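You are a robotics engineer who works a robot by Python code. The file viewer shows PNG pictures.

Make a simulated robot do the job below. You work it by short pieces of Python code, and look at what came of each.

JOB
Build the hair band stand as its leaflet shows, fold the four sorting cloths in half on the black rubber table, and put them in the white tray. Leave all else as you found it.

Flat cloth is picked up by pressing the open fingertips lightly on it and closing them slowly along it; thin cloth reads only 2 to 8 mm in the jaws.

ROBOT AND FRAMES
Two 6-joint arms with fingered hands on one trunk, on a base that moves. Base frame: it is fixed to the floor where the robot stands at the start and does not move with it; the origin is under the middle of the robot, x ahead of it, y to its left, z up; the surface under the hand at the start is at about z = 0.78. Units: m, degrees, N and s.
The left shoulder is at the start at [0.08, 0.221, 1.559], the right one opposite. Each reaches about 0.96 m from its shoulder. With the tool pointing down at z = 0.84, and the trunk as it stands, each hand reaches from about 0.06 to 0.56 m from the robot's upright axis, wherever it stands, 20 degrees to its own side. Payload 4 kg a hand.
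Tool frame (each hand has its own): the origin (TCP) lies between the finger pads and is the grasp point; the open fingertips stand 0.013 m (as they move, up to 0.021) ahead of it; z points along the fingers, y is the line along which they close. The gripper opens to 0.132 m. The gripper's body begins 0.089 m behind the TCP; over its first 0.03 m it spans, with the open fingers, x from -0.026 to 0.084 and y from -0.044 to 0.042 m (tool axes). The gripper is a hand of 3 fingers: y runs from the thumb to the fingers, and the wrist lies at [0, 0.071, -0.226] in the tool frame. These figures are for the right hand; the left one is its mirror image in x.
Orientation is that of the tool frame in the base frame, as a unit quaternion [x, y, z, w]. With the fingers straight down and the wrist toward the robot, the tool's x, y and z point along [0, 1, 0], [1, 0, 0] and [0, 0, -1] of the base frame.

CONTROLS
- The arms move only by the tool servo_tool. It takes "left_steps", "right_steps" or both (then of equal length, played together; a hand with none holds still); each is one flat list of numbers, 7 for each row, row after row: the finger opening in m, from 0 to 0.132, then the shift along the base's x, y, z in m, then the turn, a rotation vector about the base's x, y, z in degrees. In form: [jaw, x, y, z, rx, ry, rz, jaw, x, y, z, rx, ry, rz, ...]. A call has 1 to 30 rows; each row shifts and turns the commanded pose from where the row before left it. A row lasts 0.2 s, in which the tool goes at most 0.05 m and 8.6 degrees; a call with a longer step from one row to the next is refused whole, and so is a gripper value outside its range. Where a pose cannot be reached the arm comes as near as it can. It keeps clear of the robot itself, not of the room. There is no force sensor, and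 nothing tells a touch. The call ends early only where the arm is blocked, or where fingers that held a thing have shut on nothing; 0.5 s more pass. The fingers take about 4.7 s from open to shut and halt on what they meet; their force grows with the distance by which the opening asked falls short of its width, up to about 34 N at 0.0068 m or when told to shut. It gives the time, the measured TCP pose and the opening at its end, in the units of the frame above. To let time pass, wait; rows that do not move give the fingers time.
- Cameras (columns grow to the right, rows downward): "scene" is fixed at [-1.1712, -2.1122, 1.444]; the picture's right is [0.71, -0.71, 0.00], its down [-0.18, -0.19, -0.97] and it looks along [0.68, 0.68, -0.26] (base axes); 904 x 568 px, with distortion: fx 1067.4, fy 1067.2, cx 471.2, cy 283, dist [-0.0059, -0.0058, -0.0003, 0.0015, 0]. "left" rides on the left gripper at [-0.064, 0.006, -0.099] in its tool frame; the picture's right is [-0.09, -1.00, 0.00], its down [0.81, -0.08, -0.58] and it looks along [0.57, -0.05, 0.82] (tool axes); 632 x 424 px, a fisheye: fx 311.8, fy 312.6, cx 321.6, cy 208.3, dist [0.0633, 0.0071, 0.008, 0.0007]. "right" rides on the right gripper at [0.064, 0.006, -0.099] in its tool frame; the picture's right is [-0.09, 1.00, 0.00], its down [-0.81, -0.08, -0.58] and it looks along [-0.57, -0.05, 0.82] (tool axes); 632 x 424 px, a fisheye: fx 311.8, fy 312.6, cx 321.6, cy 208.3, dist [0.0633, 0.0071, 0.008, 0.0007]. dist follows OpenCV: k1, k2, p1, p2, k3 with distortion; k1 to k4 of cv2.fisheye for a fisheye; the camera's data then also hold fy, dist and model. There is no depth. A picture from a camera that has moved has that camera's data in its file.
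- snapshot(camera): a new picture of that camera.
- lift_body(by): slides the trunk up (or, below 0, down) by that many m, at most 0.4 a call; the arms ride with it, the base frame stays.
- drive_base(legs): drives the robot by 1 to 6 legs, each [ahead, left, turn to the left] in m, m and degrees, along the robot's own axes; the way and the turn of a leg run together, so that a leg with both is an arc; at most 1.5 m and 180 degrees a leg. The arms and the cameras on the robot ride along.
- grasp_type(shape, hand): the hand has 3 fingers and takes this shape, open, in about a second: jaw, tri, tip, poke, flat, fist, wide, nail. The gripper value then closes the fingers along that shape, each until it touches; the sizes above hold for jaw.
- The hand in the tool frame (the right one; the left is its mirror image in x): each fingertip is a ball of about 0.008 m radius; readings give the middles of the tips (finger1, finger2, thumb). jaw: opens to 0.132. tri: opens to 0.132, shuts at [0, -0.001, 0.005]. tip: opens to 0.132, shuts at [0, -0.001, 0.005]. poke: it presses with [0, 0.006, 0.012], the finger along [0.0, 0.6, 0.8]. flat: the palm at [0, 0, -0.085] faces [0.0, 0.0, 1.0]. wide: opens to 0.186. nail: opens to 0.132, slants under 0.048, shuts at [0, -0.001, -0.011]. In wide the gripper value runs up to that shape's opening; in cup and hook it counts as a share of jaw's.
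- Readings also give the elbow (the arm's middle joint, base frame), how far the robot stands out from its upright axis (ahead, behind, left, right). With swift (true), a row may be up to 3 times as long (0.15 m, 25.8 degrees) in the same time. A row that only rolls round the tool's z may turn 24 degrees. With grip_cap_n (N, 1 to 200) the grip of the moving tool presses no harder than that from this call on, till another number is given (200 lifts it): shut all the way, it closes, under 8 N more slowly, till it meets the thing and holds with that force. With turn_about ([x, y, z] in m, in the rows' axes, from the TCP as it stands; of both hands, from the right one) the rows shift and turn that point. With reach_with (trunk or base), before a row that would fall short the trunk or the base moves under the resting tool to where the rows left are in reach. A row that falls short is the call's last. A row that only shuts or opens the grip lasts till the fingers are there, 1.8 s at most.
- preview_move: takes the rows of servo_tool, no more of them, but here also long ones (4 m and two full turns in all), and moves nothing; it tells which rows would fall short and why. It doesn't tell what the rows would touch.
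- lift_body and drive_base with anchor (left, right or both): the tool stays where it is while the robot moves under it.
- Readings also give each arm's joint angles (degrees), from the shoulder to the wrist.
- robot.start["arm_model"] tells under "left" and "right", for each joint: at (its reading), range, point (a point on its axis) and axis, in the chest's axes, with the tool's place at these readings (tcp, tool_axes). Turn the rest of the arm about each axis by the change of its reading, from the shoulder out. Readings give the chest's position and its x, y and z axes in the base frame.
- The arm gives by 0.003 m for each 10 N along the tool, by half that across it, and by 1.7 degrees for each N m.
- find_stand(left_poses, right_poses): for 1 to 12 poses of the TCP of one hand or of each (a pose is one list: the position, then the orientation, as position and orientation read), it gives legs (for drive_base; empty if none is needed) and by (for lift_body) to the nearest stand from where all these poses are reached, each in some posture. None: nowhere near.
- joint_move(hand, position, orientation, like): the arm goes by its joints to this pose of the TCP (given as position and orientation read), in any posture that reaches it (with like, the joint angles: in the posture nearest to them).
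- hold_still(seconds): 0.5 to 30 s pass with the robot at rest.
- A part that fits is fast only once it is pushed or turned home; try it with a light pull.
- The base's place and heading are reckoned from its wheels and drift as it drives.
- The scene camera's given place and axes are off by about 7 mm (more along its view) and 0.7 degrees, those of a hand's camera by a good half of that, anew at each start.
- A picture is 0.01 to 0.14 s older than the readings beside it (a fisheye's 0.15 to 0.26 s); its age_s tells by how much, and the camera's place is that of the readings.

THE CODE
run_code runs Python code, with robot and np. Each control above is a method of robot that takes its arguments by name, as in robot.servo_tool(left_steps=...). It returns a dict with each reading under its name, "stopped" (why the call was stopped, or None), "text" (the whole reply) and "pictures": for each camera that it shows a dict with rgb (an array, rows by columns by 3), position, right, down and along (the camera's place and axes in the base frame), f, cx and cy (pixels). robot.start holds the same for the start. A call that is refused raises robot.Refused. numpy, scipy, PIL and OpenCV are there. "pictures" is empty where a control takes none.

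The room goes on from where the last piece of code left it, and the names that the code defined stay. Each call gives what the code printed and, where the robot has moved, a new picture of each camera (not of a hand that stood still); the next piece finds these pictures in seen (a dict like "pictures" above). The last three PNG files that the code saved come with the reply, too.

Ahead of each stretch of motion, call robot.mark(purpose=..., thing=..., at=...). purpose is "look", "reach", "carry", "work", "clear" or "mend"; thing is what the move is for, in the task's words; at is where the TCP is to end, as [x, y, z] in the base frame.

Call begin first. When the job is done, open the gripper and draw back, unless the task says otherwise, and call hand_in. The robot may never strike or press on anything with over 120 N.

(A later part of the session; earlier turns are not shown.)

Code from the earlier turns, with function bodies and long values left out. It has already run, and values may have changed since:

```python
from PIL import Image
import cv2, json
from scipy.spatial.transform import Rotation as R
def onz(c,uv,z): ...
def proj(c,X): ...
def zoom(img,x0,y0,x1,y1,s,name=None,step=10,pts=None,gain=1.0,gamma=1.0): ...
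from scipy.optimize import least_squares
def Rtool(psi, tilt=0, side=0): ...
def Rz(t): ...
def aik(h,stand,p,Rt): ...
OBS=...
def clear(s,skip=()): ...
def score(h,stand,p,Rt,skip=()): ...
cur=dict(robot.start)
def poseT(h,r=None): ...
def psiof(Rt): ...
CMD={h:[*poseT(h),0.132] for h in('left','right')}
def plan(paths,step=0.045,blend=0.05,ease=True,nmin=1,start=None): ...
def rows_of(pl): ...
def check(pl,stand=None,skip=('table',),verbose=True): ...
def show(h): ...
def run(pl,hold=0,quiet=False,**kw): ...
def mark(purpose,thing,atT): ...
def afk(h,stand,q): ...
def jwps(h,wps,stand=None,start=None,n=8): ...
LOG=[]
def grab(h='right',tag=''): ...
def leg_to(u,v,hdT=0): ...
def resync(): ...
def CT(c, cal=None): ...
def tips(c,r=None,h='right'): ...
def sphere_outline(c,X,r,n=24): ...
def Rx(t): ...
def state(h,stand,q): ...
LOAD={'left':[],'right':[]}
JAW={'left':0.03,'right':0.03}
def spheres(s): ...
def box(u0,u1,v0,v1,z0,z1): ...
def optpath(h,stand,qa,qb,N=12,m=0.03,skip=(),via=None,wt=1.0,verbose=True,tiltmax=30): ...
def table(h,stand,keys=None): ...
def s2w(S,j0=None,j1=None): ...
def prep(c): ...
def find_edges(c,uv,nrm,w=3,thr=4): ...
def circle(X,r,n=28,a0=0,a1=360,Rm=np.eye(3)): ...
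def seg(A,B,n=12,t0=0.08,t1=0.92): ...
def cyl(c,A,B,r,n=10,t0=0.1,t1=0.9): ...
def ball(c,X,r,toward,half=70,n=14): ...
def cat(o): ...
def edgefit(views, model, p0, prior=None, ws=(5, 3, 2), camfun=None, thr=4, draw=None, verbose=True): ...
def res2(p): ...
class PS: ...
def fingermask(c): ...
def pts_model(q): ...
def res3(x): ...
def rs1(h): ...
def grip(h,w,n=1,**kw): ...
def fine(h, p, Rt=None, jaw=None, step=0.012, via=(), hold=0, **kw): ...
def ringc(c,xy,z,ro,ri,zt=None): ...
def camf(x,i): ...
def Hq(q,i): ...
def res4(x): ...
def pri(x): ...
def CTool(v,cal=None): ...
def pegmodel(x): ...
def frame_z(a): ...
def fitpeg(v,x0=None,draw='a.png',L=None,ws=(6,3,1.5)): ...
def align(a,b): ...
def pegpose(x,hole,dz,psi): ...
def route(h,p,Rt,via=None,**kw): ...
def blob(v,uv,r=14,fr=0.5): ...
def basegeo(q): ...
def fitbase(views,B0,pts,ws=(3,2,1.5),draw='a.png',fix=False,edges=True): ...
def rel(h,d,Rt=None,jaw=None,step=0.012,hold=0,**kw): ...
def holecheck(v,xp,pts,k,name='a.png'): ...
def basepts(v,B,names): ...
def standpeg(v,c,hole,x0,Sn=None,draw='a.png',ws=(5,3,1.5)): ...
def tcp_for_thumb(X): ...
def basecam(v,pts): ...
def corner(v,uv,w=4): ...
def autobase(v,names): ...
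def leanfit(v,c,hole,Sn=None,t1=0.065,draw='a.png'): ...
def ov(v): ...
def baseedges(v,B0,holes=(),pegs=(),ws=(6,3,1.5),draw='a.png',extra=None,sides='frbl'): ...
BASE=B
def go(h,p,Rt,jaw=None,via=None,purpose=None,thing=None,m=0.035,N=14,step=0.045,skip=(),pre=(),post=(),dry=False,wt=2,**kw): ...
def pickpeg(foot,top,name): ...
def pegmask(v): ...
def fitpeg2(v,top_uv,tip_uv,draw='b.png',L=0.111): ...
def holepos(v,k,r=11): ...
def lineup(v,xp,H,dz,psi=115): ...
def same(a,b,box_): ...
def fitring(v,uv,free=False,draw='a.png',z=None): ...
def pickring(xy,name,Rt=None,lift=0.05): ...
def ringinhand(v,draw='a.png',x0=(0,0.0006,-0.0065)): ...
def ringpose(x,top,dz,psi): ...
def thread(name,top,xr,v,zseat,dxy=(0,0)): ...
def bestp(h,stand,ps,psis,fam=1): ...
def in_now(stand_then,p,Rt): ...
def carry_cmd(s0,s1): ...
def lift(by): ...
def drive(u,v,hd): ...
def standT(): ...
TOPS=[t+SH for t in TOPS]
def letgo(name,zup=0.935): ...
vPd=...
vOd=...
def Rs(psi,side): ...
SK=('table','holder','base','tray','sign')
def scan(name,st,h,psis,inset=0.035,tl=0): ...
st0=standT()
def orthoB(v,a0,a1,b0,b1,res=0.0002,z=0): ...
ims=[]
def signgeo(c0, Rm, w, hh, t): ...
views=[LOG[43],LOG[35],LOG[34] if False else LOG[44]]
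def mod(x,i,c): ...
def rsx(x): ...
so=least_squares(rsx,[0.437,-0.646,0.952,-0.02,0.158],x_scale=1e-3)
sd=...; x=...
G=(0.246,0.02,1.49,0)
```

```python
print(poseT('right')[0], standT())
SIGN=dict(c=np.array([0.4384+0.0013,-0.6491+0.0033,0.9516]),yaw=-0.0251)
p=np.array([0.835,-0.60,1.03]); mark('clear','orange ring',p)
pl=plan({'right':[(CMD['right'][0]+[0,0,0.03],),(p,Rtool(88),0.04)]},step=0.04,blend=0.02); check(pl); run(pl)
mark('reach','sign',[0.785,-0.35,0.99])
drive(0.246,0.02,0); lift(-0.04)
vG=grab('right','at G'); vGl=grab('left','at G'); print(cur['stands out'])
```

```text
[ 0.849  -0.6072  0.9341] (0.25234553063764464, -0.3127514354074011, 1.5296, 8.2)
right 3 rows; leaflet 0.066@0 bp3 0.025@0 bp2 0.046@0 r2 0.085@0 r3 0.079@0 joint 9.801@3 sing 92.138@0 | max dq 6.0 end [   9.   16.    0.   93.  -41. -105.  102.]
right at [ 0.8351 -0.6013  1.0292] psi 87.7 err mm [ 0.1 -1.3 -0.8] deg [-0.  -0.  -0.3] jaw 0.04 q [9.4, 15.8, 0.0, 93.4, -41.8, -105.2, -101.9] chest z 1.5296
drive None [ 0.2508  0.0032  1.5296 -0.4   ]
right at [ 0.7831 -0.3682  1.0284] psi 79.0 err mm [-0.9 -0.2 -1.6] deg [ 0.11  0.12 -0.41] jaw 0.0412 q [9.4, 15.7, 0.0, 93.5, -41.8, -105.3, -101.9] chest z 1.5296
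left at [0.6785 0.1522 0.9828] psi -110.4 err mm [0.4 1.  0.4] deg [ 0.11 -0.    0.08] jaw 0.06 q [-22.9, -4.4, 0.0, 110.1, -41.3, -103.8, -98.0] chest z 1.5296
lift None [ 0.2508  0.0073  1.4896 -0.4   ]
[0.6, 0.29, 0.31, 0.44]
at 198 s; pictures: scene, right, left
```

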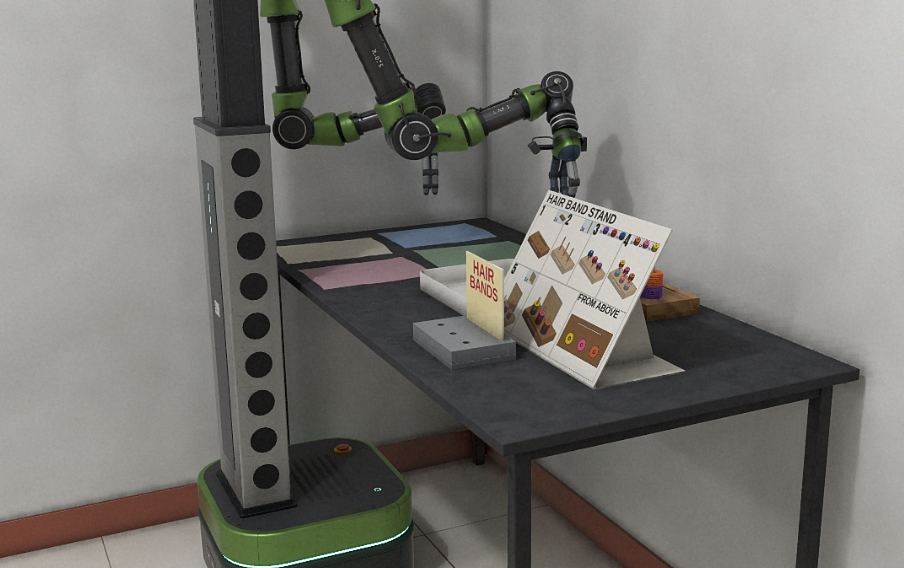

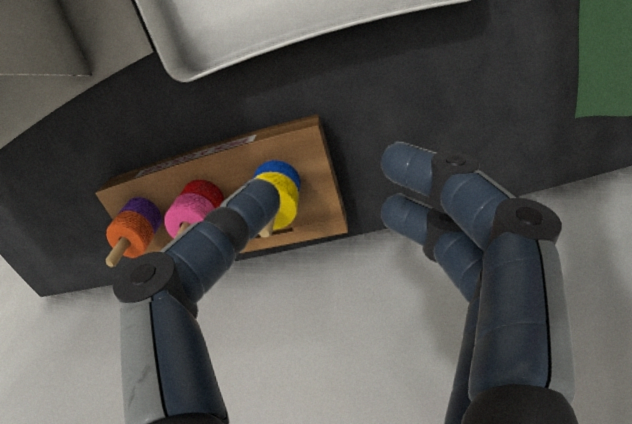

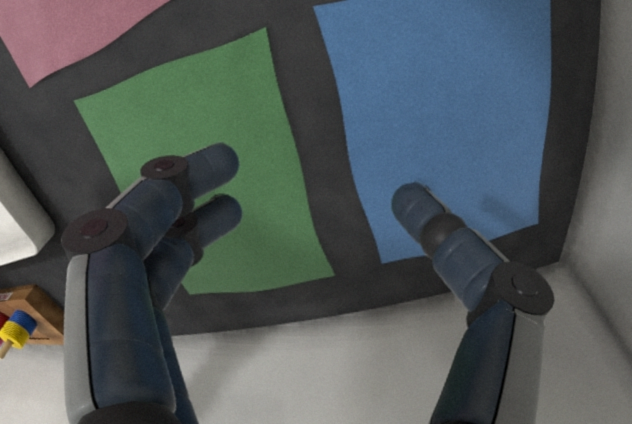

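```python
print(poseT('right')[0],CMD['right'][0],poseT('left')[0],CMD['left'][0]); resync()
c_,Hs,B=baseedges(vG,BASE,ws=(10,6,3,1.5),draw='a.png',sides='flb')
vG['cfit']=c_; vG['B']=B
zoom(vG,80,100,370,280,3.6,'b.png',step=20,pts=np.vstack([proj(c_,np.array(TOPS)+np.r_[B['h2']-vOd['B']['h2'],0])]+[proj(c_,basegeo(B)[0](a,b)[None]) for a in (B['uf'],B['ub']) for b in (B['hw'],-B['hw'])]))
st=standT(); JAW['right']=0.035
S=route('right',SIGN['c']+[0,0,0.05],Rs(180-1.44,-6),m=0.05,N=20,wt=2,tiltmax=35)
for s in S: print(np.round(s['p'],3),round(psiof(s['Rt'])),round(np.degrees(np.arccos(-s['Rt'][2,2]))),np.round(s['q']))
```

```text
[ 0.7832 -0.3654  0.9899] [ 0.7839 -0.3639  0.99  ] [0.6782 0.1551 0.9428] [0.6781 0.1553 0.9424]
edges 57 median px 0.11 90% 0.45
base [ 0.8526 -0.5238] -1.41
cost 0.077 len 0.67 jlen [ 75.  25.   0.  33.  88.   8. 217.] leaflet 0.049 bp1 0.050 joint 8.699
[ 0.783 -0.365  0.99 ] 79 0 [   9.   16.    0.   93.  -41. -105.  102.]
[ 0.788 -0.388  0.978] 65 8 [  14.   15.    0.   93.  -37. -106.   88.]
[ 0.793 -0.411  0.968] 52 15 [  18.   15.    0.   92.  -32. -106.   74.]
[ 0.797 -0.434  0.959] 37 22 [  21.   14.    0.   91.  -27. -106.   59.]
[ 0.801 -0.455  0.952] 21 28 [  24.   14.    0.   90.  -20. -106.   43.]
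[ 0.803 -0.476  0.948] 2 33 [  27.   15.    0.   88.  -12. -106.   26.]
[ 0.803 -0.495  0.947] -20 35 [  30.   15.    0.   87.   -4. -106.    8.]
[ 0.8   -0.514  0.954] -44 36 [  32.   16.    0.   86.    4. -106.  -10.]
[ 0.794 -0.531  0.967] -66 35 [  35.   17.    0.   87.   12. -106.  -27.]
[ 0.786 -0.548  0.987] -85 32 [  38.   18.    0.   89.   19. -106.  -43.]
[ 0.774 -0.563  1.011] -100 29 [  40.   20.    0.   91.   25. -106.  -58.]
[ 0.76  -0.577  1.038] -113 25 [  44.   21.    0.   94.   30. -106.  -71.]
[ 0.744 -0.59   1.065] -124 22 [  47.   21.    0.   97.   34. -106.  -82.]
[ 0.723 -0.603  1.09 ] -134 20 [  50.   22.    0.  101.   37. -106.  -91.]
[ 0.697 -0.613  1.107] -142 18 [  54.   22.    0.  104.   40. -106.  -99.]
[ 0.665 -0.623  1.112] -149 16 [  58.   20.    0.  107.   42. -106. -105.]
[ 0.629 -0.63   1.108] -156 13 [  62.   19.    0.  109.   43. -106. -109.]
[ 0.59  -0.636  1.095] -161 11 [  67.   17.    0.  110.   43. -106. -111.]
[ 0.553 -0.64   1.075] -167 9 [  71.   14.    0.  110.   43. -105. -111.]
[ 0.515 -0.642  1.052] -172 7 [  75.   12.    0.  109.   42. -104. -110.]
[ 0.477 -0.644  1.027] -177 6 [  80.    9.    0.  109.   41. -102. -109.]
[ 0.44  -0.646  1.002] 179 6 [  84.    6.    0.  108.   39. -100. -107.]
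at 198 s; pictures: a.png, b.png
```

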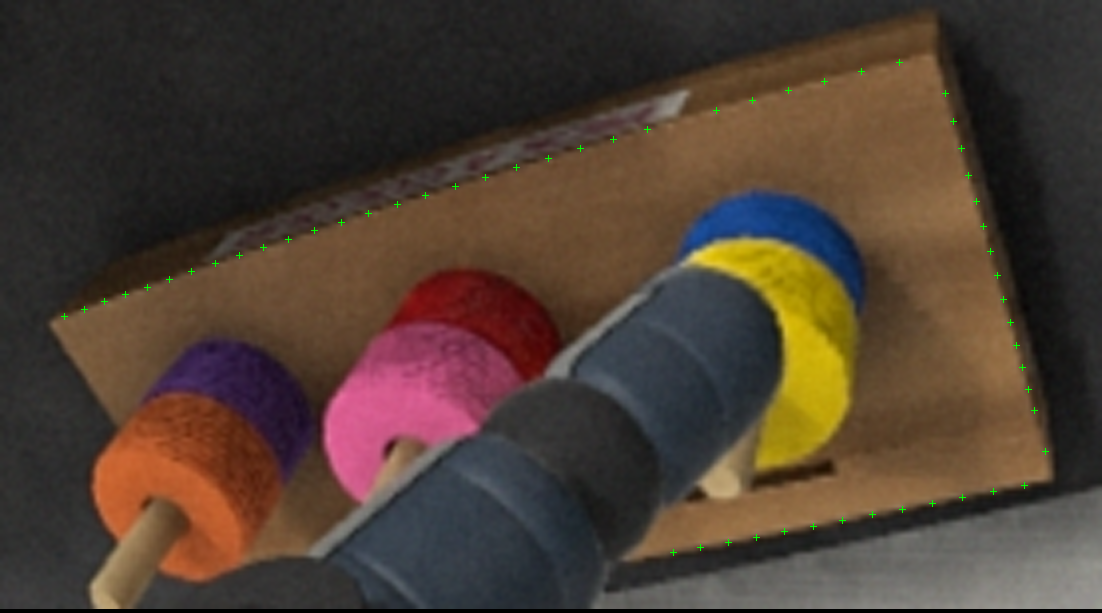

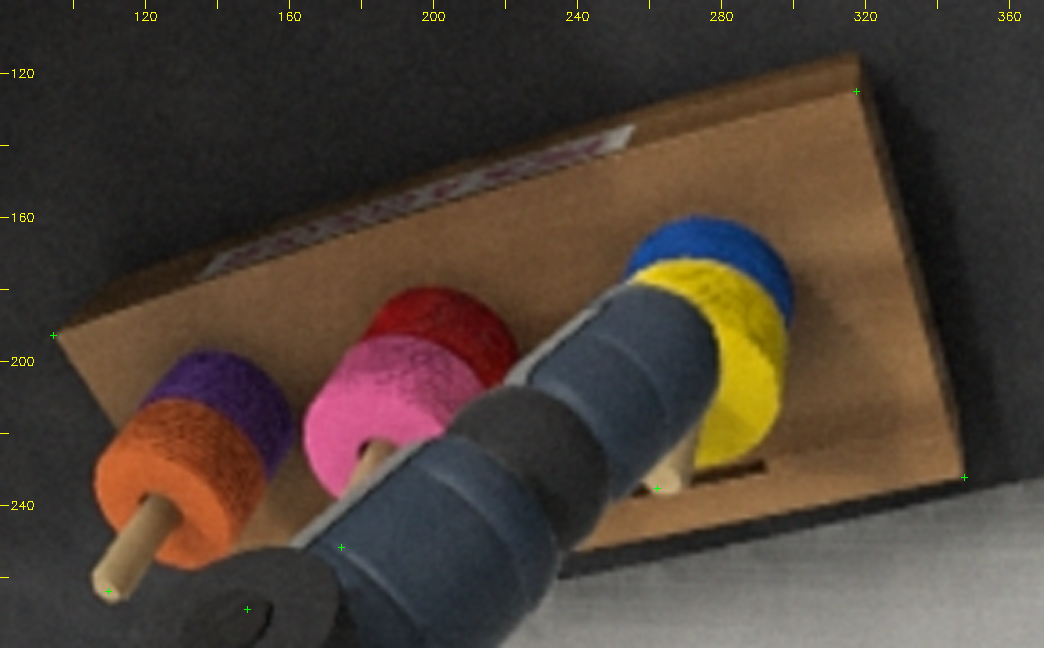

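```python
DG=np.array([0.0026,-0.0033,0])
SIGN['c']=SIGN['c']+DG; print(SIGN)
for k in OBS:
    if k not in('wall','lwall'): OBS[k]=(OBS[k][0]+DG,)+tuple(OBS[k][1:])
qa=aik('right',st,*CMD['right'][:2])['q']; RtS=Rz(SIGN['yaw'])@Rs(180,-6); qb=aik('right',st,SIGN['c']+[0,0,0.045],RtS)['q']
S=optpath('right',st,qa,qb,N=20,m=0.055,wt=2,tiltmax=35,via=[np.array([25,-3,0,108,-15,-105,30]),np.array([55,-8,0,112,20,-100,-60])],skip=('sign',))
for s in S: print(np.round(s['p'],3),round(psiof(s['Rt'])),round(np.degrees(np.arccos(-s['Rt'][2,2]))),np.round(s['q']),'%.3f'%clear(s)['sign'])
```

```text
{'c': array([ 0.4423, -0.6491,  0.9516]), 'yaw': -0.0251}
cost 0.058 len 0.53 jlen [ 74.  47.   0.  36.  85.   9. 208.] joint 8.732
[ 0.783 -0.365  0.99 ] 79 0 [   9.   16.    0.   93.  -41. -105.  102.] 0.301
[ 0.77  -0.37   0.971] 68 7 [  12.   12.    0.   96.  -37. -106.   89.] 0.295
[ 0.757 -0.374  0.953] 56 14 [  14.    8.    0.   99.  -33. -106.   76.] 0.295
[ 0.743 -0.378  0.937] 43 21 [  17.    4.    0.  101.  -27. -106.   61.] 0.281
[ 0.729 -0.381  0.925] 28 26 [  20.    0.    0.  103.  -21. -106.   46.] 0.263
[ 0.713 -0.385  0.916] 10 31 [  22.   -3.    0.  105.  -13. -106.   30.] 0.246
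[ 0.697 -0.388  0.911] -10 33 [  25.   -6.    0.  107.   -5. -106.   14.] 0.236
[ 0.68  -0.391  0.908] -33 34 [  28.   -8.    0.  108.    4. -106.   -3.] 0.231
[ 0.663 -0.394  0.907] -54 31 [  31.  -10.    0.  110.   12. -106.  -20.] 0.227
[ 0.645 -0.397  0.909] -73 27 [  35.  -11.    0.  111.   20. -106.  -35.] 0.219
[ 0.627 -0.401  0.914] -89 22 [  39.  -11.    0.  112.   27. -106.  -49.] 0.193
[ 0.608 -0.407  0.921] -103 17 [  43.  -12.    0.  114.   32. -106.  -61.] 0.169
[ 0.588 -0.416  0.931] -115 13 [  48.  -12.    0.  115.   36. -106.  -71.] 0.146
[ 0.567 -0.43   0.94 ] -125 10 [  54.  -12.    0.  117.   39. -106.  -78.] 0.125
[ 0.549 -0.45   0.948] -135 8 [  59.  -12.    0.  118.   40. -106.  -84.] 0.101
[ 0.531 -0.474  0.955] -143 6 [  64.  -10.    0.  117.   41. -106.  -89.] 0.076
[ 0.515 -0.5    0.961] -151 5 [  69.   -7.    0.  116.   41. -106.  -93.] 0.053
[ 0.5   -0.529  0.968] -158 4 [  72.   -5.    0.  115.   41. -105.  -97.] 0.030
[ 0.486 -0.558  0.974] -164 4 [  76.   -2.    0.  113.   41. -104. -100.] 0.018
[ 0.471 -0.588  0.981] -170 4 [  79.    1.    0.  111.   40. -103. -102.] 0.016
[ 0.457 -0.619  0.989] -176 5 [  81.    4.    0.  109.   40. -101. -105.] 0.024
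[ 0.442 -0.649  0.997] 179 6 [  84.    7.    0.  106.   39.  -99. -106.] 0.036
at 198 s; pictures: none, as the robot has not moved
```

```python
pa=SIGN['c']+[0,0,0.05]; qb=aik('right',st,pa,RtS)['q']
S=optpath('right',st,qa,qb,N=20,m=0.05,wt=2,tiltmax=35,via=[np.array([25,-3,0,108,-15,-105,30]),np.array([55,-8,0,112,20,-100,-60])])
pl=plan({'right':s2w(S[1:],0.04,0.03)},blend=0.012,step=0.058); check(pl)
rw=rows_of(pl['right']); print(len(rw),np.linalg.norm(rw[:,1:4],axis=1).max(),np.linalg.norm(rw[:,4:],axis=1).max())
r=robot.preview_move(right_steps=[float(x) for x in rw[:30].ravel()]); print(r['text'][:300])
if len(rw)<=30 and 'every row' in r['text']:
    mark('reach','sign',pa); run(pl,swift=True)
    vS=grab('right','above sign'); c=CT(vS)
    F=signgeo(SIGN['c'],Rz(SIGN['yaw']),0.160,0.16,0.003); hz=0.9516-0.815
    pts=np.vstack([proj(c,F(a,b,z)[None]) for a in(-1,1) for b in(-1,0,1) for z in (0,hz)]); print(pts)
    zoom(vS,230,0,430,424,2.4,'a.png',step=20,pts=pts)
```

```text
cost 0.126 len 0.56 jlen [ 82.  56.   0.  42.  81.  17. 209.] leaflet 0.039 sign 0.048 tray 0.049 col 0.039 joint 4.478
right 29 rows; leaflet 0.034@14 lsup 0.080@20 sign 0.040@29 tray 0.049@12 col 0.039@15 joint 4.523@15 sing 99.332@29 | max dq 12.0 end [  84.    7.    0.  107.   39.  -99. -107.]
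29 0.028826205906121897 9.694057996959542
every row is in reach
right fingertips at the last pose, as now bent (base frame): [[0.178, -0.76, 0.997], [0.186, -0.737, 0.995], [0.235, -0.768, 0.997]]
right at [ 0.4421 -0.6495  1.0008] psi 178.5 err mm [-0.2 -0.4 -0.8] deg [ 0.08 -0.08 -0.05] jaw 0.0296 q [83.6, 7.0, 0.0, 106.9, 39.7, -99.2, 107.1] chest z 1.4897
[[315.7555  -3.8798]
 [321.3951  19.5999]
 [330.164  156.762 ]
 [329.1242 107.5519]
 [339.4468 273.0108]
 [335.3638 184.8271]
 [309.2359  -3.2226]
 [317.9562  19.9185]
 [324.5131 157.1989]
 [325.9227 107.8142]
 [334.8944 273.2915]
 [332.4701 185.0377]]
at 204 s; pictures: scene, right, a.png
```

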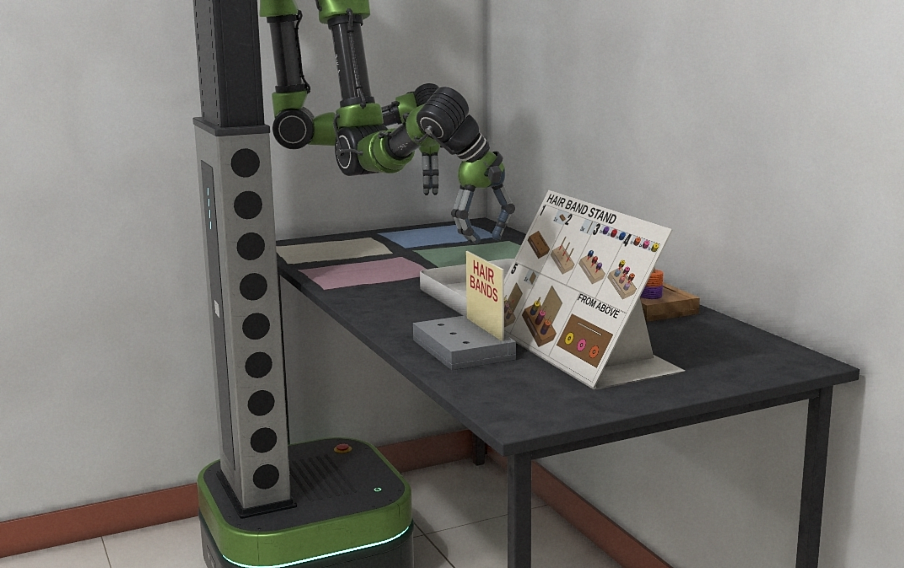

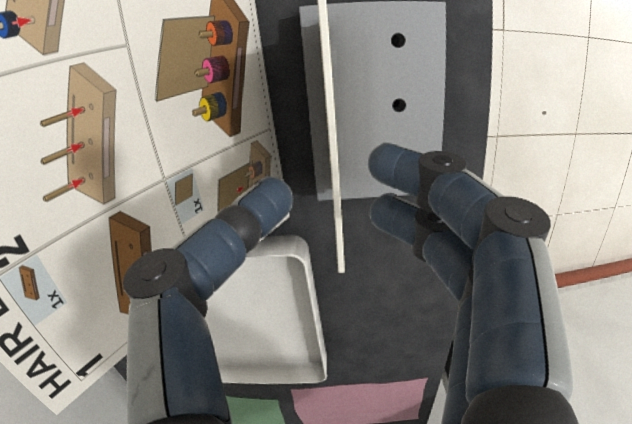

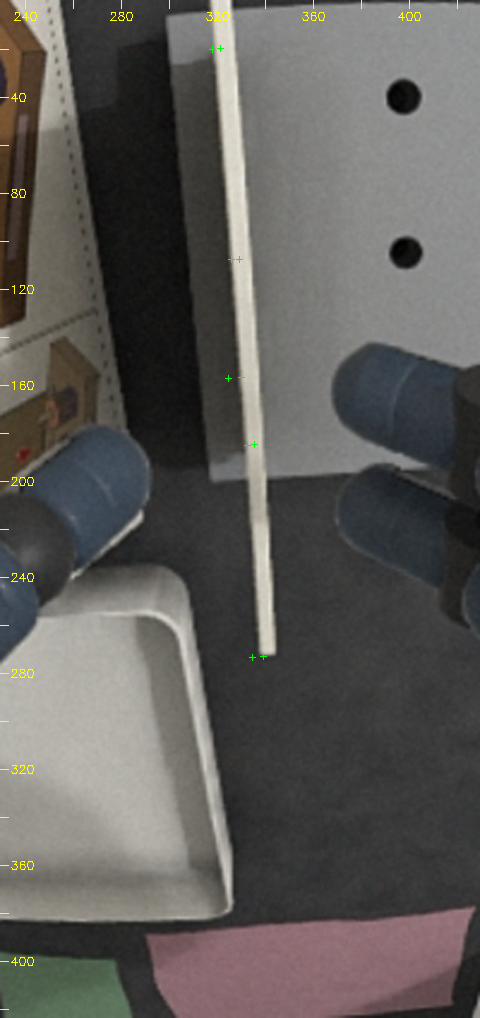

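```python
vS['mask']=np.zeros(vS['rgb'].shape[:2],bool)
def modtop(x,i,c):
    F=signgeo([x[0],x[1],0.9516],Rz(x[2]),0.160,0.16,x[3])
    return cat([seg(F(-1,1,0),F(-1,-0.8,0),40),seg(F(1,1,0),F(1,-0.8,0),40),seg(F(-1,1,0),F(1,1,0),3,0.3,0.7)])
x,sd=edgefit([vS],modtop,[SIGN['c'][0]-0.003,SIGN['c'][1],SIGN['yaw'],0.004],ws=(3,2,1.5),draw='a.png'); print(x,sd,np.degrees(x[2]))
print(cur['right_fingertips'])
```

```text
edges 83 median px 0.09 90% 0.23
[ 0.4389 -0.6495 -0.0328  0.004 ] [0.     0.0003 0.0009 0.0001] -1.8819926641980573
[[0.0128, 0.0227, 0.0046], [-0.0115, 0.0229, 0.0052], [-0.0002, -0.0245, 0.004]]
at 204 s; pictures: a.png
```

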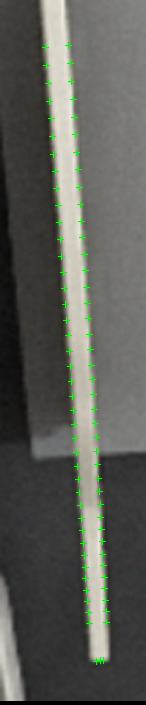

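```python
SIGN['c']=np.array([x[0],x[1],0.9516]); SIGN['yaw']=x[2]
RtS=Rz(SIGN['yaw'])@Rs(180,-6); e=CMD['right'][0]-poseT('right')[0]
tg=SIGN['c']+[0,0.0015,-0.015]-RtS@[0,-0.0007,0]+e*[1,1,0]; mark('reach','sign',tg)
pl=plan({'right':[(tg+[0,0,0.04],RtS,0.024),(tg,RtS,0.018)]},step=0.02,blend=0.006); check(pl); run(pl)
vS1=grab('right','at sign')
grip('right',0.0,grip_cap_n=12); vS2=grab('right','sign gripped')
a=zoom(vS1,240,0,420,424,2,step=20); b=zoom(vS2,240,0,420,424,2,step=20); Image.fromarray(np.hstack([a,b])).save('a.png')
```

```text
right 5 rows; leaflet 0.095@5 lsup 0.095@5 sign 0.011@4 joint 15.778@0 sing 91.022@5 | max dq 2.0 end [  84.    4.    0.   99.   39.  -91. -100.]
right at [ 0.438  -0.6479  0.9361] psi 177.9 err mm [-0.4 -0.3 -0.5] deg [ 0.08 -0.11 -0.18] jaw 0.0178 q [84.0, 4.6, 0.0, 98.8, 39.0, -91.0, 100.4] chest z 1.4897
grip 0.0 [[0.0122, 0.0072, 0.0048], [-0.013, 0.0071, 0.0051], [0.0002, -0.0092, 0.0039]] None [ 0.4385 -0.6478  0.9358]
at 207 s; pictures: scene, right, a.png
```

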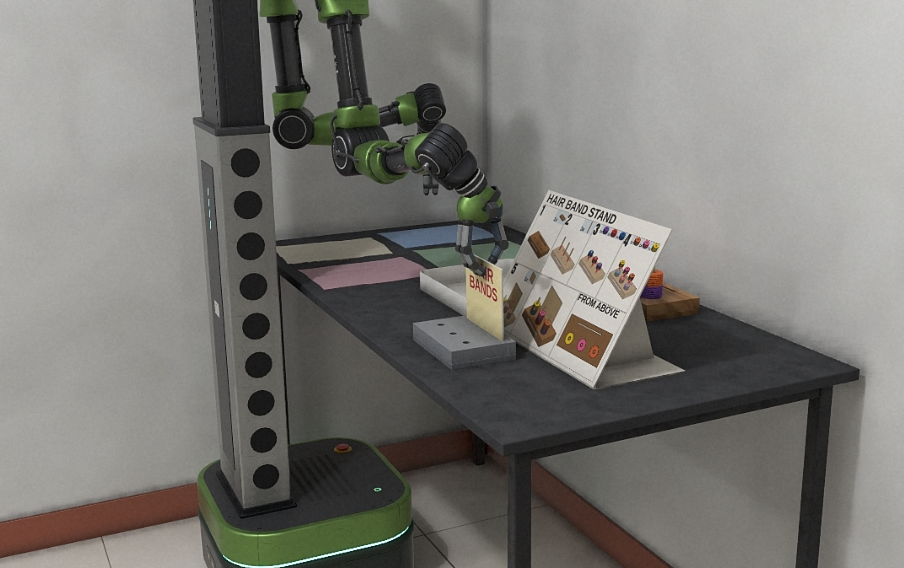

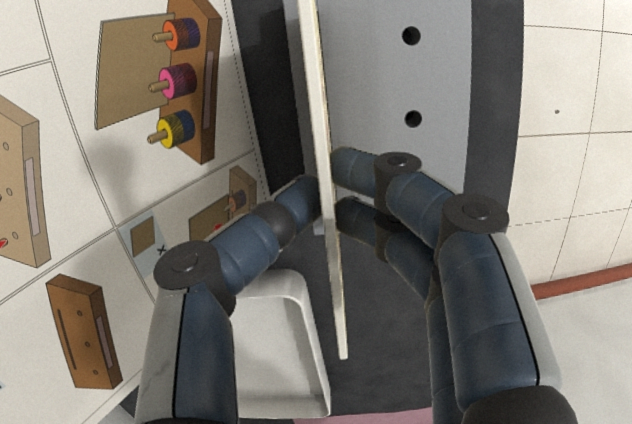

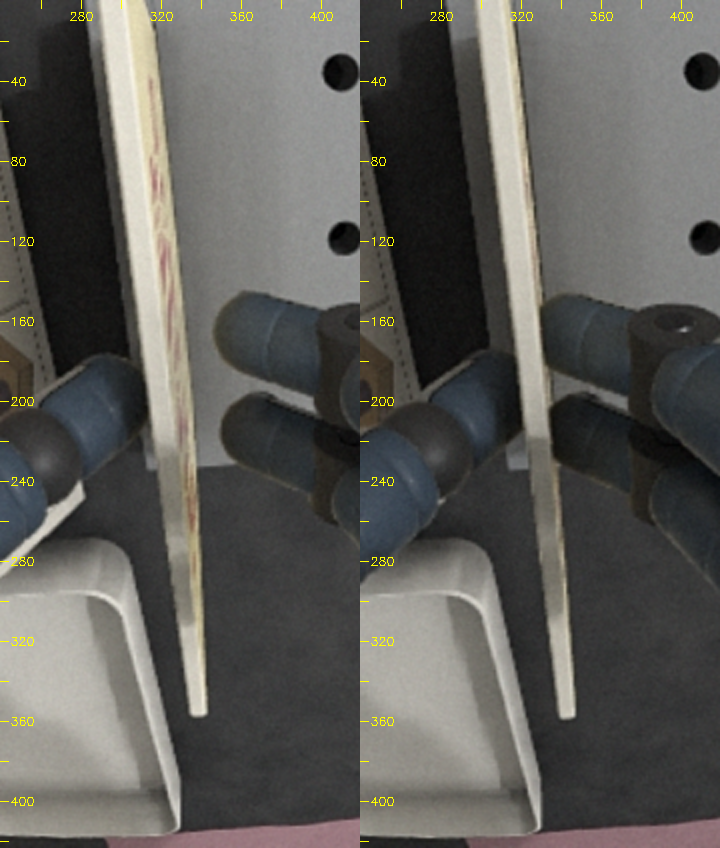

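```python
for v in (vS1,vS2):
    v['mask']=np.zeros(v['rgb'].shape[:2],bool)
    def modt(x,i,c):
        F=signgeo([x[0],x[1],0.9516],Rz(x[2]),0.160,0.16,x[3])
        return cat([seg(F(-1,1,0),F(-1,-0.6,0),40),seg(F(1,1,0),F(1,-0.6,0),40),seg(F(-1,1,0),F(1,1,0),3,0.3,0.7)])
    c=CT(v)
    for uv in ([(335.5,357),(343.5,357),(312,200),(328,200),(293,20),(311,20)] if v is vS1 else [(340,358.5),(347.5,358.5),(319,200),(333.5,200),(299,20),(318,20)]):
        print(np.round(onz(c,np.array([uv]),0.9516)[0][:2],4),end=' ')
    print(v['pose'][0])
    print('holder holes',onz(c,np.array([(411,36),(413,118)] if v is vS2 else [(410,36),(412,118.5)]),0.815))
print(onz(CT(vS),np.array([(398,40),(399,105)]),0.815))
ct=CTool(vS2); print(proj(ct,np.array(cur['right_fingertips'])),proj(ct,np.array([[0,-0.001,0.005],[0,-0.001,-0.016]])))
a=zoom(vS1,260,120,400,260,4,step=20); b=zoom(vS2,260,120,400,260,4,step=20,pts=proj(ct,np.array(cur['right_fingertips']))); Image.fromarray(np.hstack([a,b])).save('a.png')
```

```text
[ 0.443  -0.5679] [ 0.4391 -0.5675] [ 0.4422 -0.6563] [ 0.437  -0.6557] [ 0.44   -0.7118] [ 0.4351 -0.7111] [ 0.438  -0.6479  0.9361]
holder holes [[ 0.3735 -0.7057  0.815 ]
 [ 0.3746 -0.6458  0.815 ]]
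[ 0.4414 -0.5669] [ 0.4377 -0.5664] [ 0.4404 -0.6562] [ 0.4356 -0.6556] [ 0.4388 -0.7115] [ 0.4337 -0.7108] [ 0.4385 -0.6478  0.9358]
holder holes [[ 0.3733 -0.7056  0.815 ]
 [ 0.3743 -0.6461  0.815 ]]
[[ 0.373  -0.7056  0.815 ]
 [ 0.375  -0.6457  0.815 ]]
[[343.9612 164.4037]
 [346.6275 217.3926]
 [304.4828 195.4575]] [[325.0244 192.9044]
 [325.2276 225.5018]]
at 207 s; pictures: a.png
```

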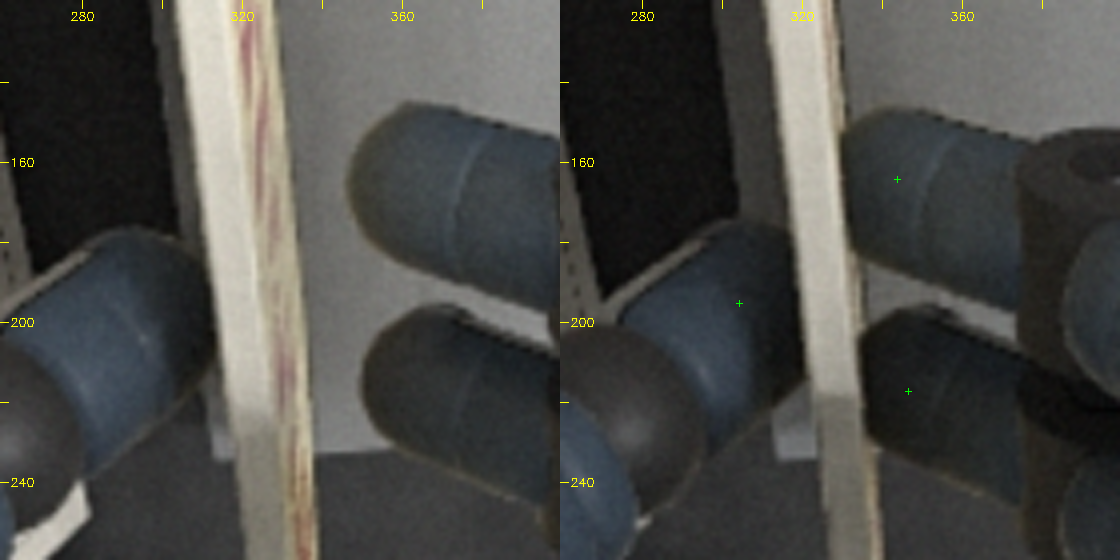

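```python
p0=CMD['right'][0].copy(); mark('carry','sign',[0.918,-0.525,0.99])
pl=plan({'right':[(p0+[0,0,0.05],)]},step=0.014); check(pl); run(pl)
vS3=grab('right','sign up'); sc=grab('scene','sign up')
print('holder holes',onz(CT(vS3),np.array([(400,40),(402,107)]),0.815))
zoom(sc,400,190,560,380,5,'b.png',step=20); zoom(vS3,240,0,440,424,2.4,'a.png',step=20)
```

```text
right 5 rows; leaflet 0.095@0 lsup 0.095@0 sign 0.011@0 joint 17.583@5 sing 91.030@0 | max dq 2.0 end [  84.    6.    0.  106.   39.  -97. -106.]
right at [ 0.4389 -0.6479  0.9858] psi 177.9 err mm [ 0.5 -0.3 -0.8] deg [ 0.08 -0.11 -0.18] jaw 0.0 q [83.9, 6.0, 0.0, 105.5, 39.3, -97.3, 105.6] chest z 1.4897
holder holes [[ 0.3706 -0.7034  0.815 ]
 [ 0.372  -0.6447  0.815 ]]
at 209 s; pictures: scene, right, b.png, a.png
```

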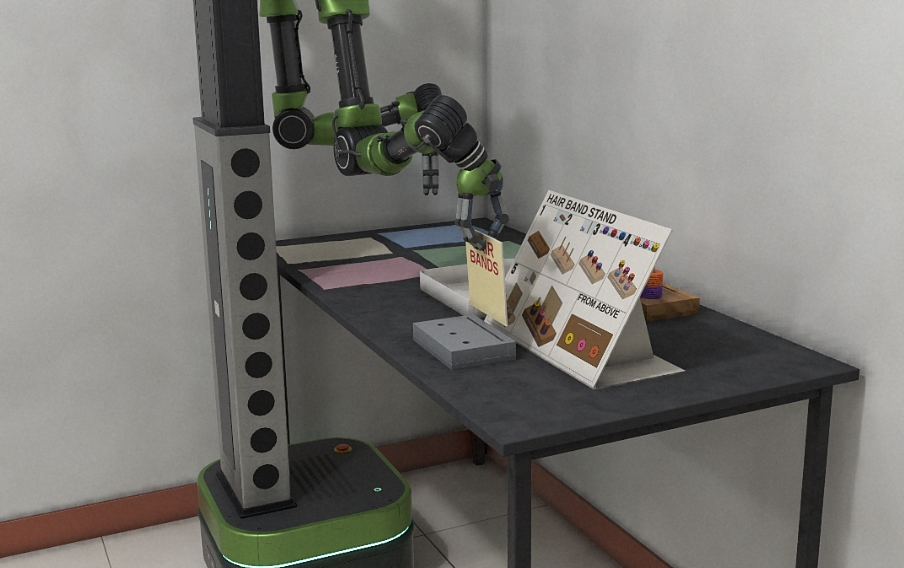

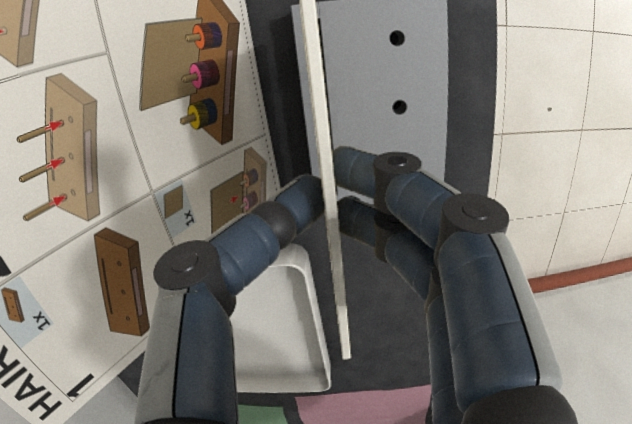

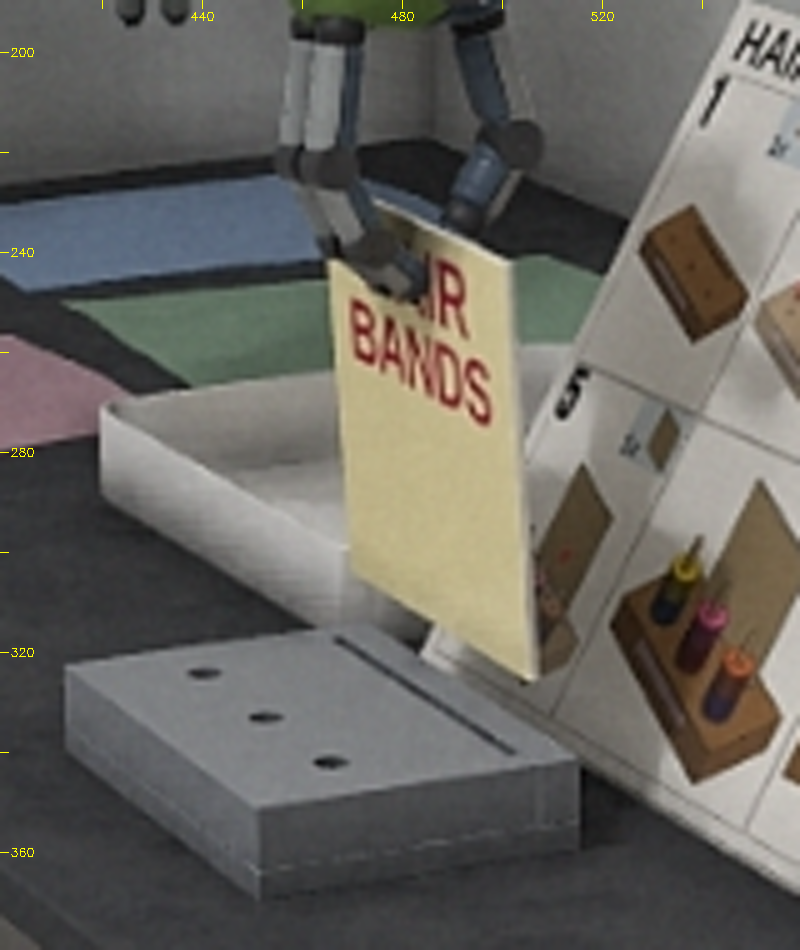

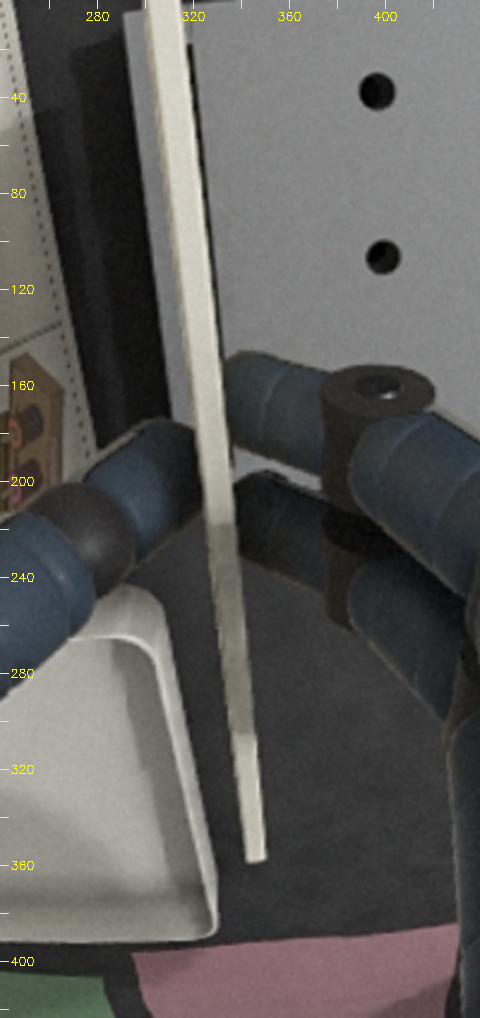

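```python
cs=CT(sc)
# scene offset from the holder slot ends (known in this stand's frame)
F0=signgeo(np.array([0.4400,-0.6480,0.815]),Rz(SIGN['yaw']),0.1624,0.16,0.004)
off=np.array([(467.2,317.3),(502,340)])-np.vstack([proj(cs,F0(0,1,0)[None]),proj(cs,F0(0,-1,0)[None])]); print('scene offset',off); off=off.mean(0)
def SG(x,v):
    p,Rt=v['pose']; Rm=Rt@R.from_rotvec(x[3:6]).as_matrix()@RS0; return signgeo(p+Rt@x[:3],Rm,0.160,0.16,0.004),Rm
RS0=vS2['pose'][1].T@Rz(SIGN['yaw']); c0=vS2['pose'][1].T@(np.array([0.4384,-0.6475,0.9516])-vS2['pose'][0]); print(c0)
def rsx(x):
    F,Rm=SG(x,vS3); h=x[6]
    o=[proj(cs,F(-1,-1,0)[None])[0]+off-(500.5,242.3),proj(cs,F(-1,-1,h)[None])[0]+off-(505.7,325.7),proj(cs,F(-1,1,h)[None])[0]+off-(469.6,303.3)]
    return np.r_[np.concatenate(o),(x[:3]-c0)/[0.0003,0.002,0.0003],x[4:6]/0.005]
so=least_squares(rsx,np.r_[c0,0,0,0,0.16],x_scale=1e-3); print(so.x,np.degrees(so.x[3:6]),np.round(so.fun,1)); XS=so.x.copy()
vS3['mask']=np.zeros(vS3['rgb'].shape[:2],bool)
def signtop(v,x0,draw='a.png'):
    def m(x,i,c):
        xx=x0.copy(); xx[0],xx[1],xx[5]=x[0],x[1],x[2]; F,_=SG(xx,v)
        return cat([seg(F(-1,1,0),F(-1,-0.6,0),50),seg(F(1,1,0),F(1,-0.6,0),50),seg(F(-1,1,0),F(1,1,0),3,0.3,0.7)])
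    v['mask']=np.zeros(v['rgb'].shape[:2],bool)
    x,sd=edgefit([v],m,[x0[0],x0[1],x0[5]],ws=(4,2,1.5),draw=draw); xx=x0.copy(); xx[0],xx[1],xx[5]=x; print('top edge in tool',xx[:3],'yaw',np.degrees(xx[5])); return xx
XS=signtop(vS3,XS)
F,Rm=SG(XS,vS3); c=CT(vS3); print('camera off plane',(c['position']-F(0,0,0))@Rm[:,0]); p,Rt=vS3['pose']
print('tips off plane',[(p+Rt@np.array(t)-F(0,0,0))@Rm[:,0] for t in cur['right_fingertips']],cur['right_fingertips'])
zoom(vS3,280,0,380,380,2.8,'b.png',step=20,pts=np.vstack([proj(c,F(a,b,XS[6])[None]) for a in(-1,1) for b in np.linspace(-1,1,7)]))
```

```text
scene offset [[ 0.8193 -0.9861]
 [-0.0889 -2.0653]]
[ 0.0013  0.0001 -0.0157]
[ 0.0013  0.0003 -0.0157  0.0644 -0.0007  0.      0.1597] [ 3.6871 -0.0387  0.0013] [ 0.1 -0.7 -0.1  0.   0.1 -0.   0.   0.1  0.1 -0.1  0. ]
edges 99 median px 0.22 90% 0.91
top edge in tool [-0.0003  0.0015 -0.0157] yaw -0.6253087856314583
camera off plane 0.0018252689492669438
tips off plane [np.float64(-0.007146854736624357), np.float64(-0.006709038378403811), np.float64(0.00944558128864826)] [[0.0122, 0.0072, 0.0048], [-0.013, 0.0071, 0.0051], [0.0002, -0.0092, 0.0039]]
at 209 s; pictures: a.png, b.png
```

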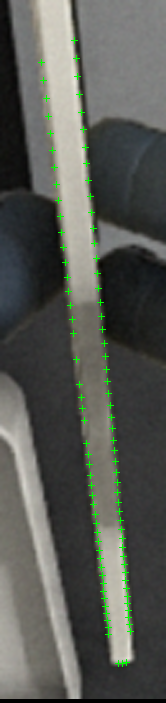

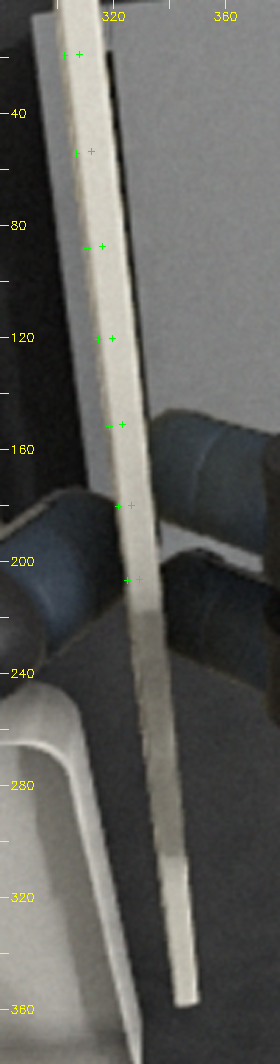

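```python
OBS.pop('sign',None)
for k in ('r2','r3'): OBS[k]=(np.r_[OBS[k][0][:2],0.834],OBS[k][1],np.array([0.024,0.024,0.034]))
XS[5]=np.radians(-0.3); XS[6]=0.16
Rin=R.from_rotvec(XS[3:6]).as_matrix()@RS0
Ft=signgeo(XS[:3],Rin,0.16,0.16,0.004)
LOAD['right']=[(*Ft(0,b,z),0.006) for b,z in [(-1,0),(1,0),(-1,0.04),(1,0.04),(-1,0.08),(1,0.08),(-1,0.12),(1,0.12)]+[(b,0.16) for b in np.linspace(-1,1,9)]]; JAW['right']=0.0
Bg=vG['B']; Fb,_=basegeo(Bg); SLOT=Fb(0.0653,0); print(SLOT,np.degrees(Bg['ba']))
def signpose(bottom,yaw,xs,roll=0,pitch=0):
    Rin=R.from_rotvec(xs[3:6]).as_matrix()@RS0; Rw=Rz(yaw)@R.from_euler('xy',[roll,pitch],degrees=True).as_matrix(); Rt=Rw@Rin.T
    return np.array(bottom)-Rt@(xs[:3]+Rin@[0,0,-0.16]),Rt
pB,RB=signpose(SLOT+[-0.008,0,0.018],Bg['ba'],XS); print(pB,psiof(RB),RB[:,2])
st=standT(); print(score('right',st,pB,RB,skip=('table','base','bp1','bp2','bp3','r1','r2','r3'))[::2])
pT,_=signpose(SLOT+[-0.008,0,0.085],Bg['ba'],XS)
p0=CMD['right'][0].copy()
pl=go('right',pT,RB,purpose='carry',thing='sign',via=[([0.47,-0.48,1.02],Rs(195,0)),([0.62,-0.36,1.04],Rs(205,0)),([0.84,-0.46,1.10],Rs(190,-4))],post=[(pB,RB)],m=0.035,N=20,dry=True,skip=('wall',),wt=4)
print(np.round([clear(aik('right',st,p,Rt))['wall'] for p,Rt in zip(pl['right'][0],pl['right'][1].as_matrix())],3))
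```

```text
[ 0.9179 -0.5254  0.8161] -1.4090168536697054
[ 0.9104 -0.5274  0.9784] 177.7327309940741 [-0.0653 -0.1016 -0.9927]
(np.float64(0.03340648329803787), 'wall')
cost 0.038 len 0.67 jlen [56. 59.  0. 95. 27. 44. 46.] leaflet 0.034 tray 0.046 holder 0.035 bp3 0.043 bp2 0.035 bp1 0.035 r1 0.049 r2 0.048 r3 0.047 joint 8.931
right 18 rows; leaflet 0.031@6 tray 0.043@2 holder 0.021@0 base 0.011@18 bp3 0.044@15 bp2 0.033@14 bp1 0.034@15 r1 0.025@17 r2 0.026@18 r3 0.027@18 col 0.080@6 joint 9.057@6 reach 0.060@18 sing 60.844@18 | max dq 13.0 end [  28.   37.    0.   59.   13.  -61. -149.]
every row is in reach
right fingertips at the last pose, as now bent (base frame): [[0.679, -0.803, 0.975], [0.688, -0.781, 0.972], [0.698, -0.798, 0.973]]
[[   0.438   -0.648    0.987  178.118    6.   ]
 [   0.445   -0.631    0.995  177.732    5.068]
 [   0.457   -0.6      1.008  177.111    3.341]
 [   0.473   -0.56     1.022  176.669    1.392]
 [   0.489   -0.521    1.034  176.901    1.636]
 [   0.507   -0.481    1.045  178.165    3.516]
 [   0.531   -0.445    1.055 -178.851    5.208]
 [   0.565   -0.419    1.063 -173.378    4.767]
 [   0.607   -0.407    1.07  -167.958    3.154]
 [   0.651   -0.408    1.076 -165.249    1.738]
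 [   0.694   -0.419    1.082 -165.431    0.781]
 [   0.735   -0.435    1.087 -167.161    0.6  ]
 [   0.776   -0.453    1.091 -169.638    1.081]
 [   0.816   -0.472    1.093 -172.595    1.905]
 [   0.856   -0.492    1.088 -176.079    2.583]
 [   0.889   -0.512    1.068 -179.983    3.106]
 [   0.91    -0.527    1.034  177.733    6.936]
 [   0.91    -0.527    0.998  177.733    6.937]
 [   0.91    -0.527    0.978  177.733    6.937]]
[0.508 0.501 0.489 0.473 0.457 0.438 0.414 0.38  0.339 0.296 0.254 0.212 0.172 0.132 0.092 0.057 0.033 0.033 0.033]
at 209 s; pictures: scene
```

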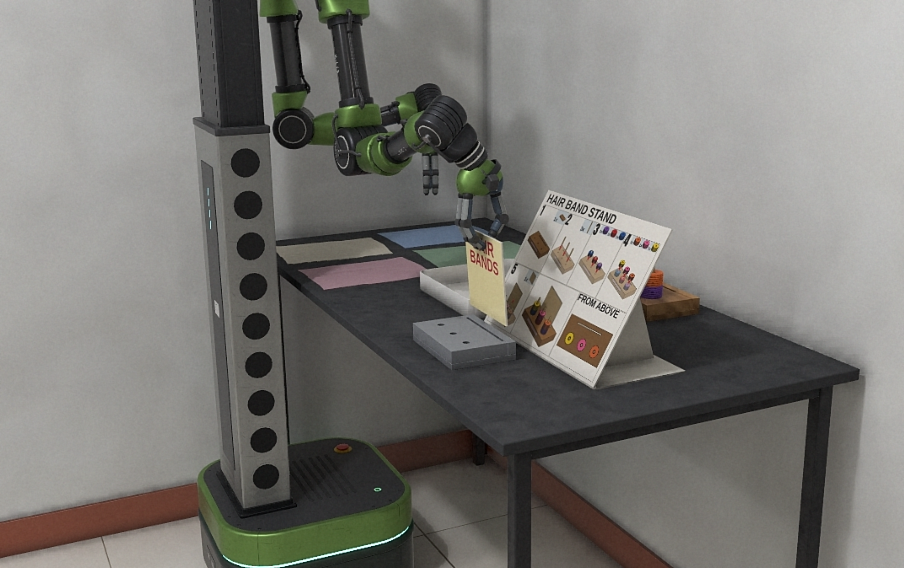

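```python
pT,_=signpose(SLOT+[-0.008,0,0.095],Bg['ba'],XS)
pl=go('right',pT,RB,purpose='carry',thing='sign',via=[([0.47,-0.48,1.02],Rs(195,0)),([0.62,-0.36,1.04],Rs(205,0)),([0.84,-0.46,1.10],Rs(190,-4))],post=[(pB,RB)],m=0.042,N=20,skip=('wall',),wt=4,step=0.036)
vS4=grab('right','sign over base'); sc4=grab('scene','sign over base')
zoom(vS4,240,0,420,380,2.8,'a.png',step=20); zoom(sc4,600,150,720,330,5,'b.png',step=20)
```

```text
cost 0.040 len 0.68 jlen [ 56.  59.   0. 101.  28.  42.  46.] leaflet 0.041 holder 0.041 bp3 0.048 bp2 0.042 bp1 0.042 joint 8.920
right 23 rows; leaflet 0.038@11 tray 0.051@2 holder 0.021@0 base 0.011@23 bp3 0.046@20 bp2 0.041@18 bp1 0.042@19 r1 0.025@23 r2 0.026@22 r3 0.027@22 col 0.081@8 joint 8.933@8 reach 0.060@23 sing 60.844@23 | max dq 11.0 end [  28.   37.    0.   59.   13.  -61. -149.]
right at [ 0.9114 -0.5275  0.9773] psi 178.0 err mm [ 1.  -0.1 -1.1] deg [ 0.29 -0.05  0.24] jaw 0.0 q [28.3, 36.7, 0.0, 59.0, 13.2, -61.0, 148.2] chest z 1.4897
at 214 s; pictures: scene, right, a.png, b.png
```

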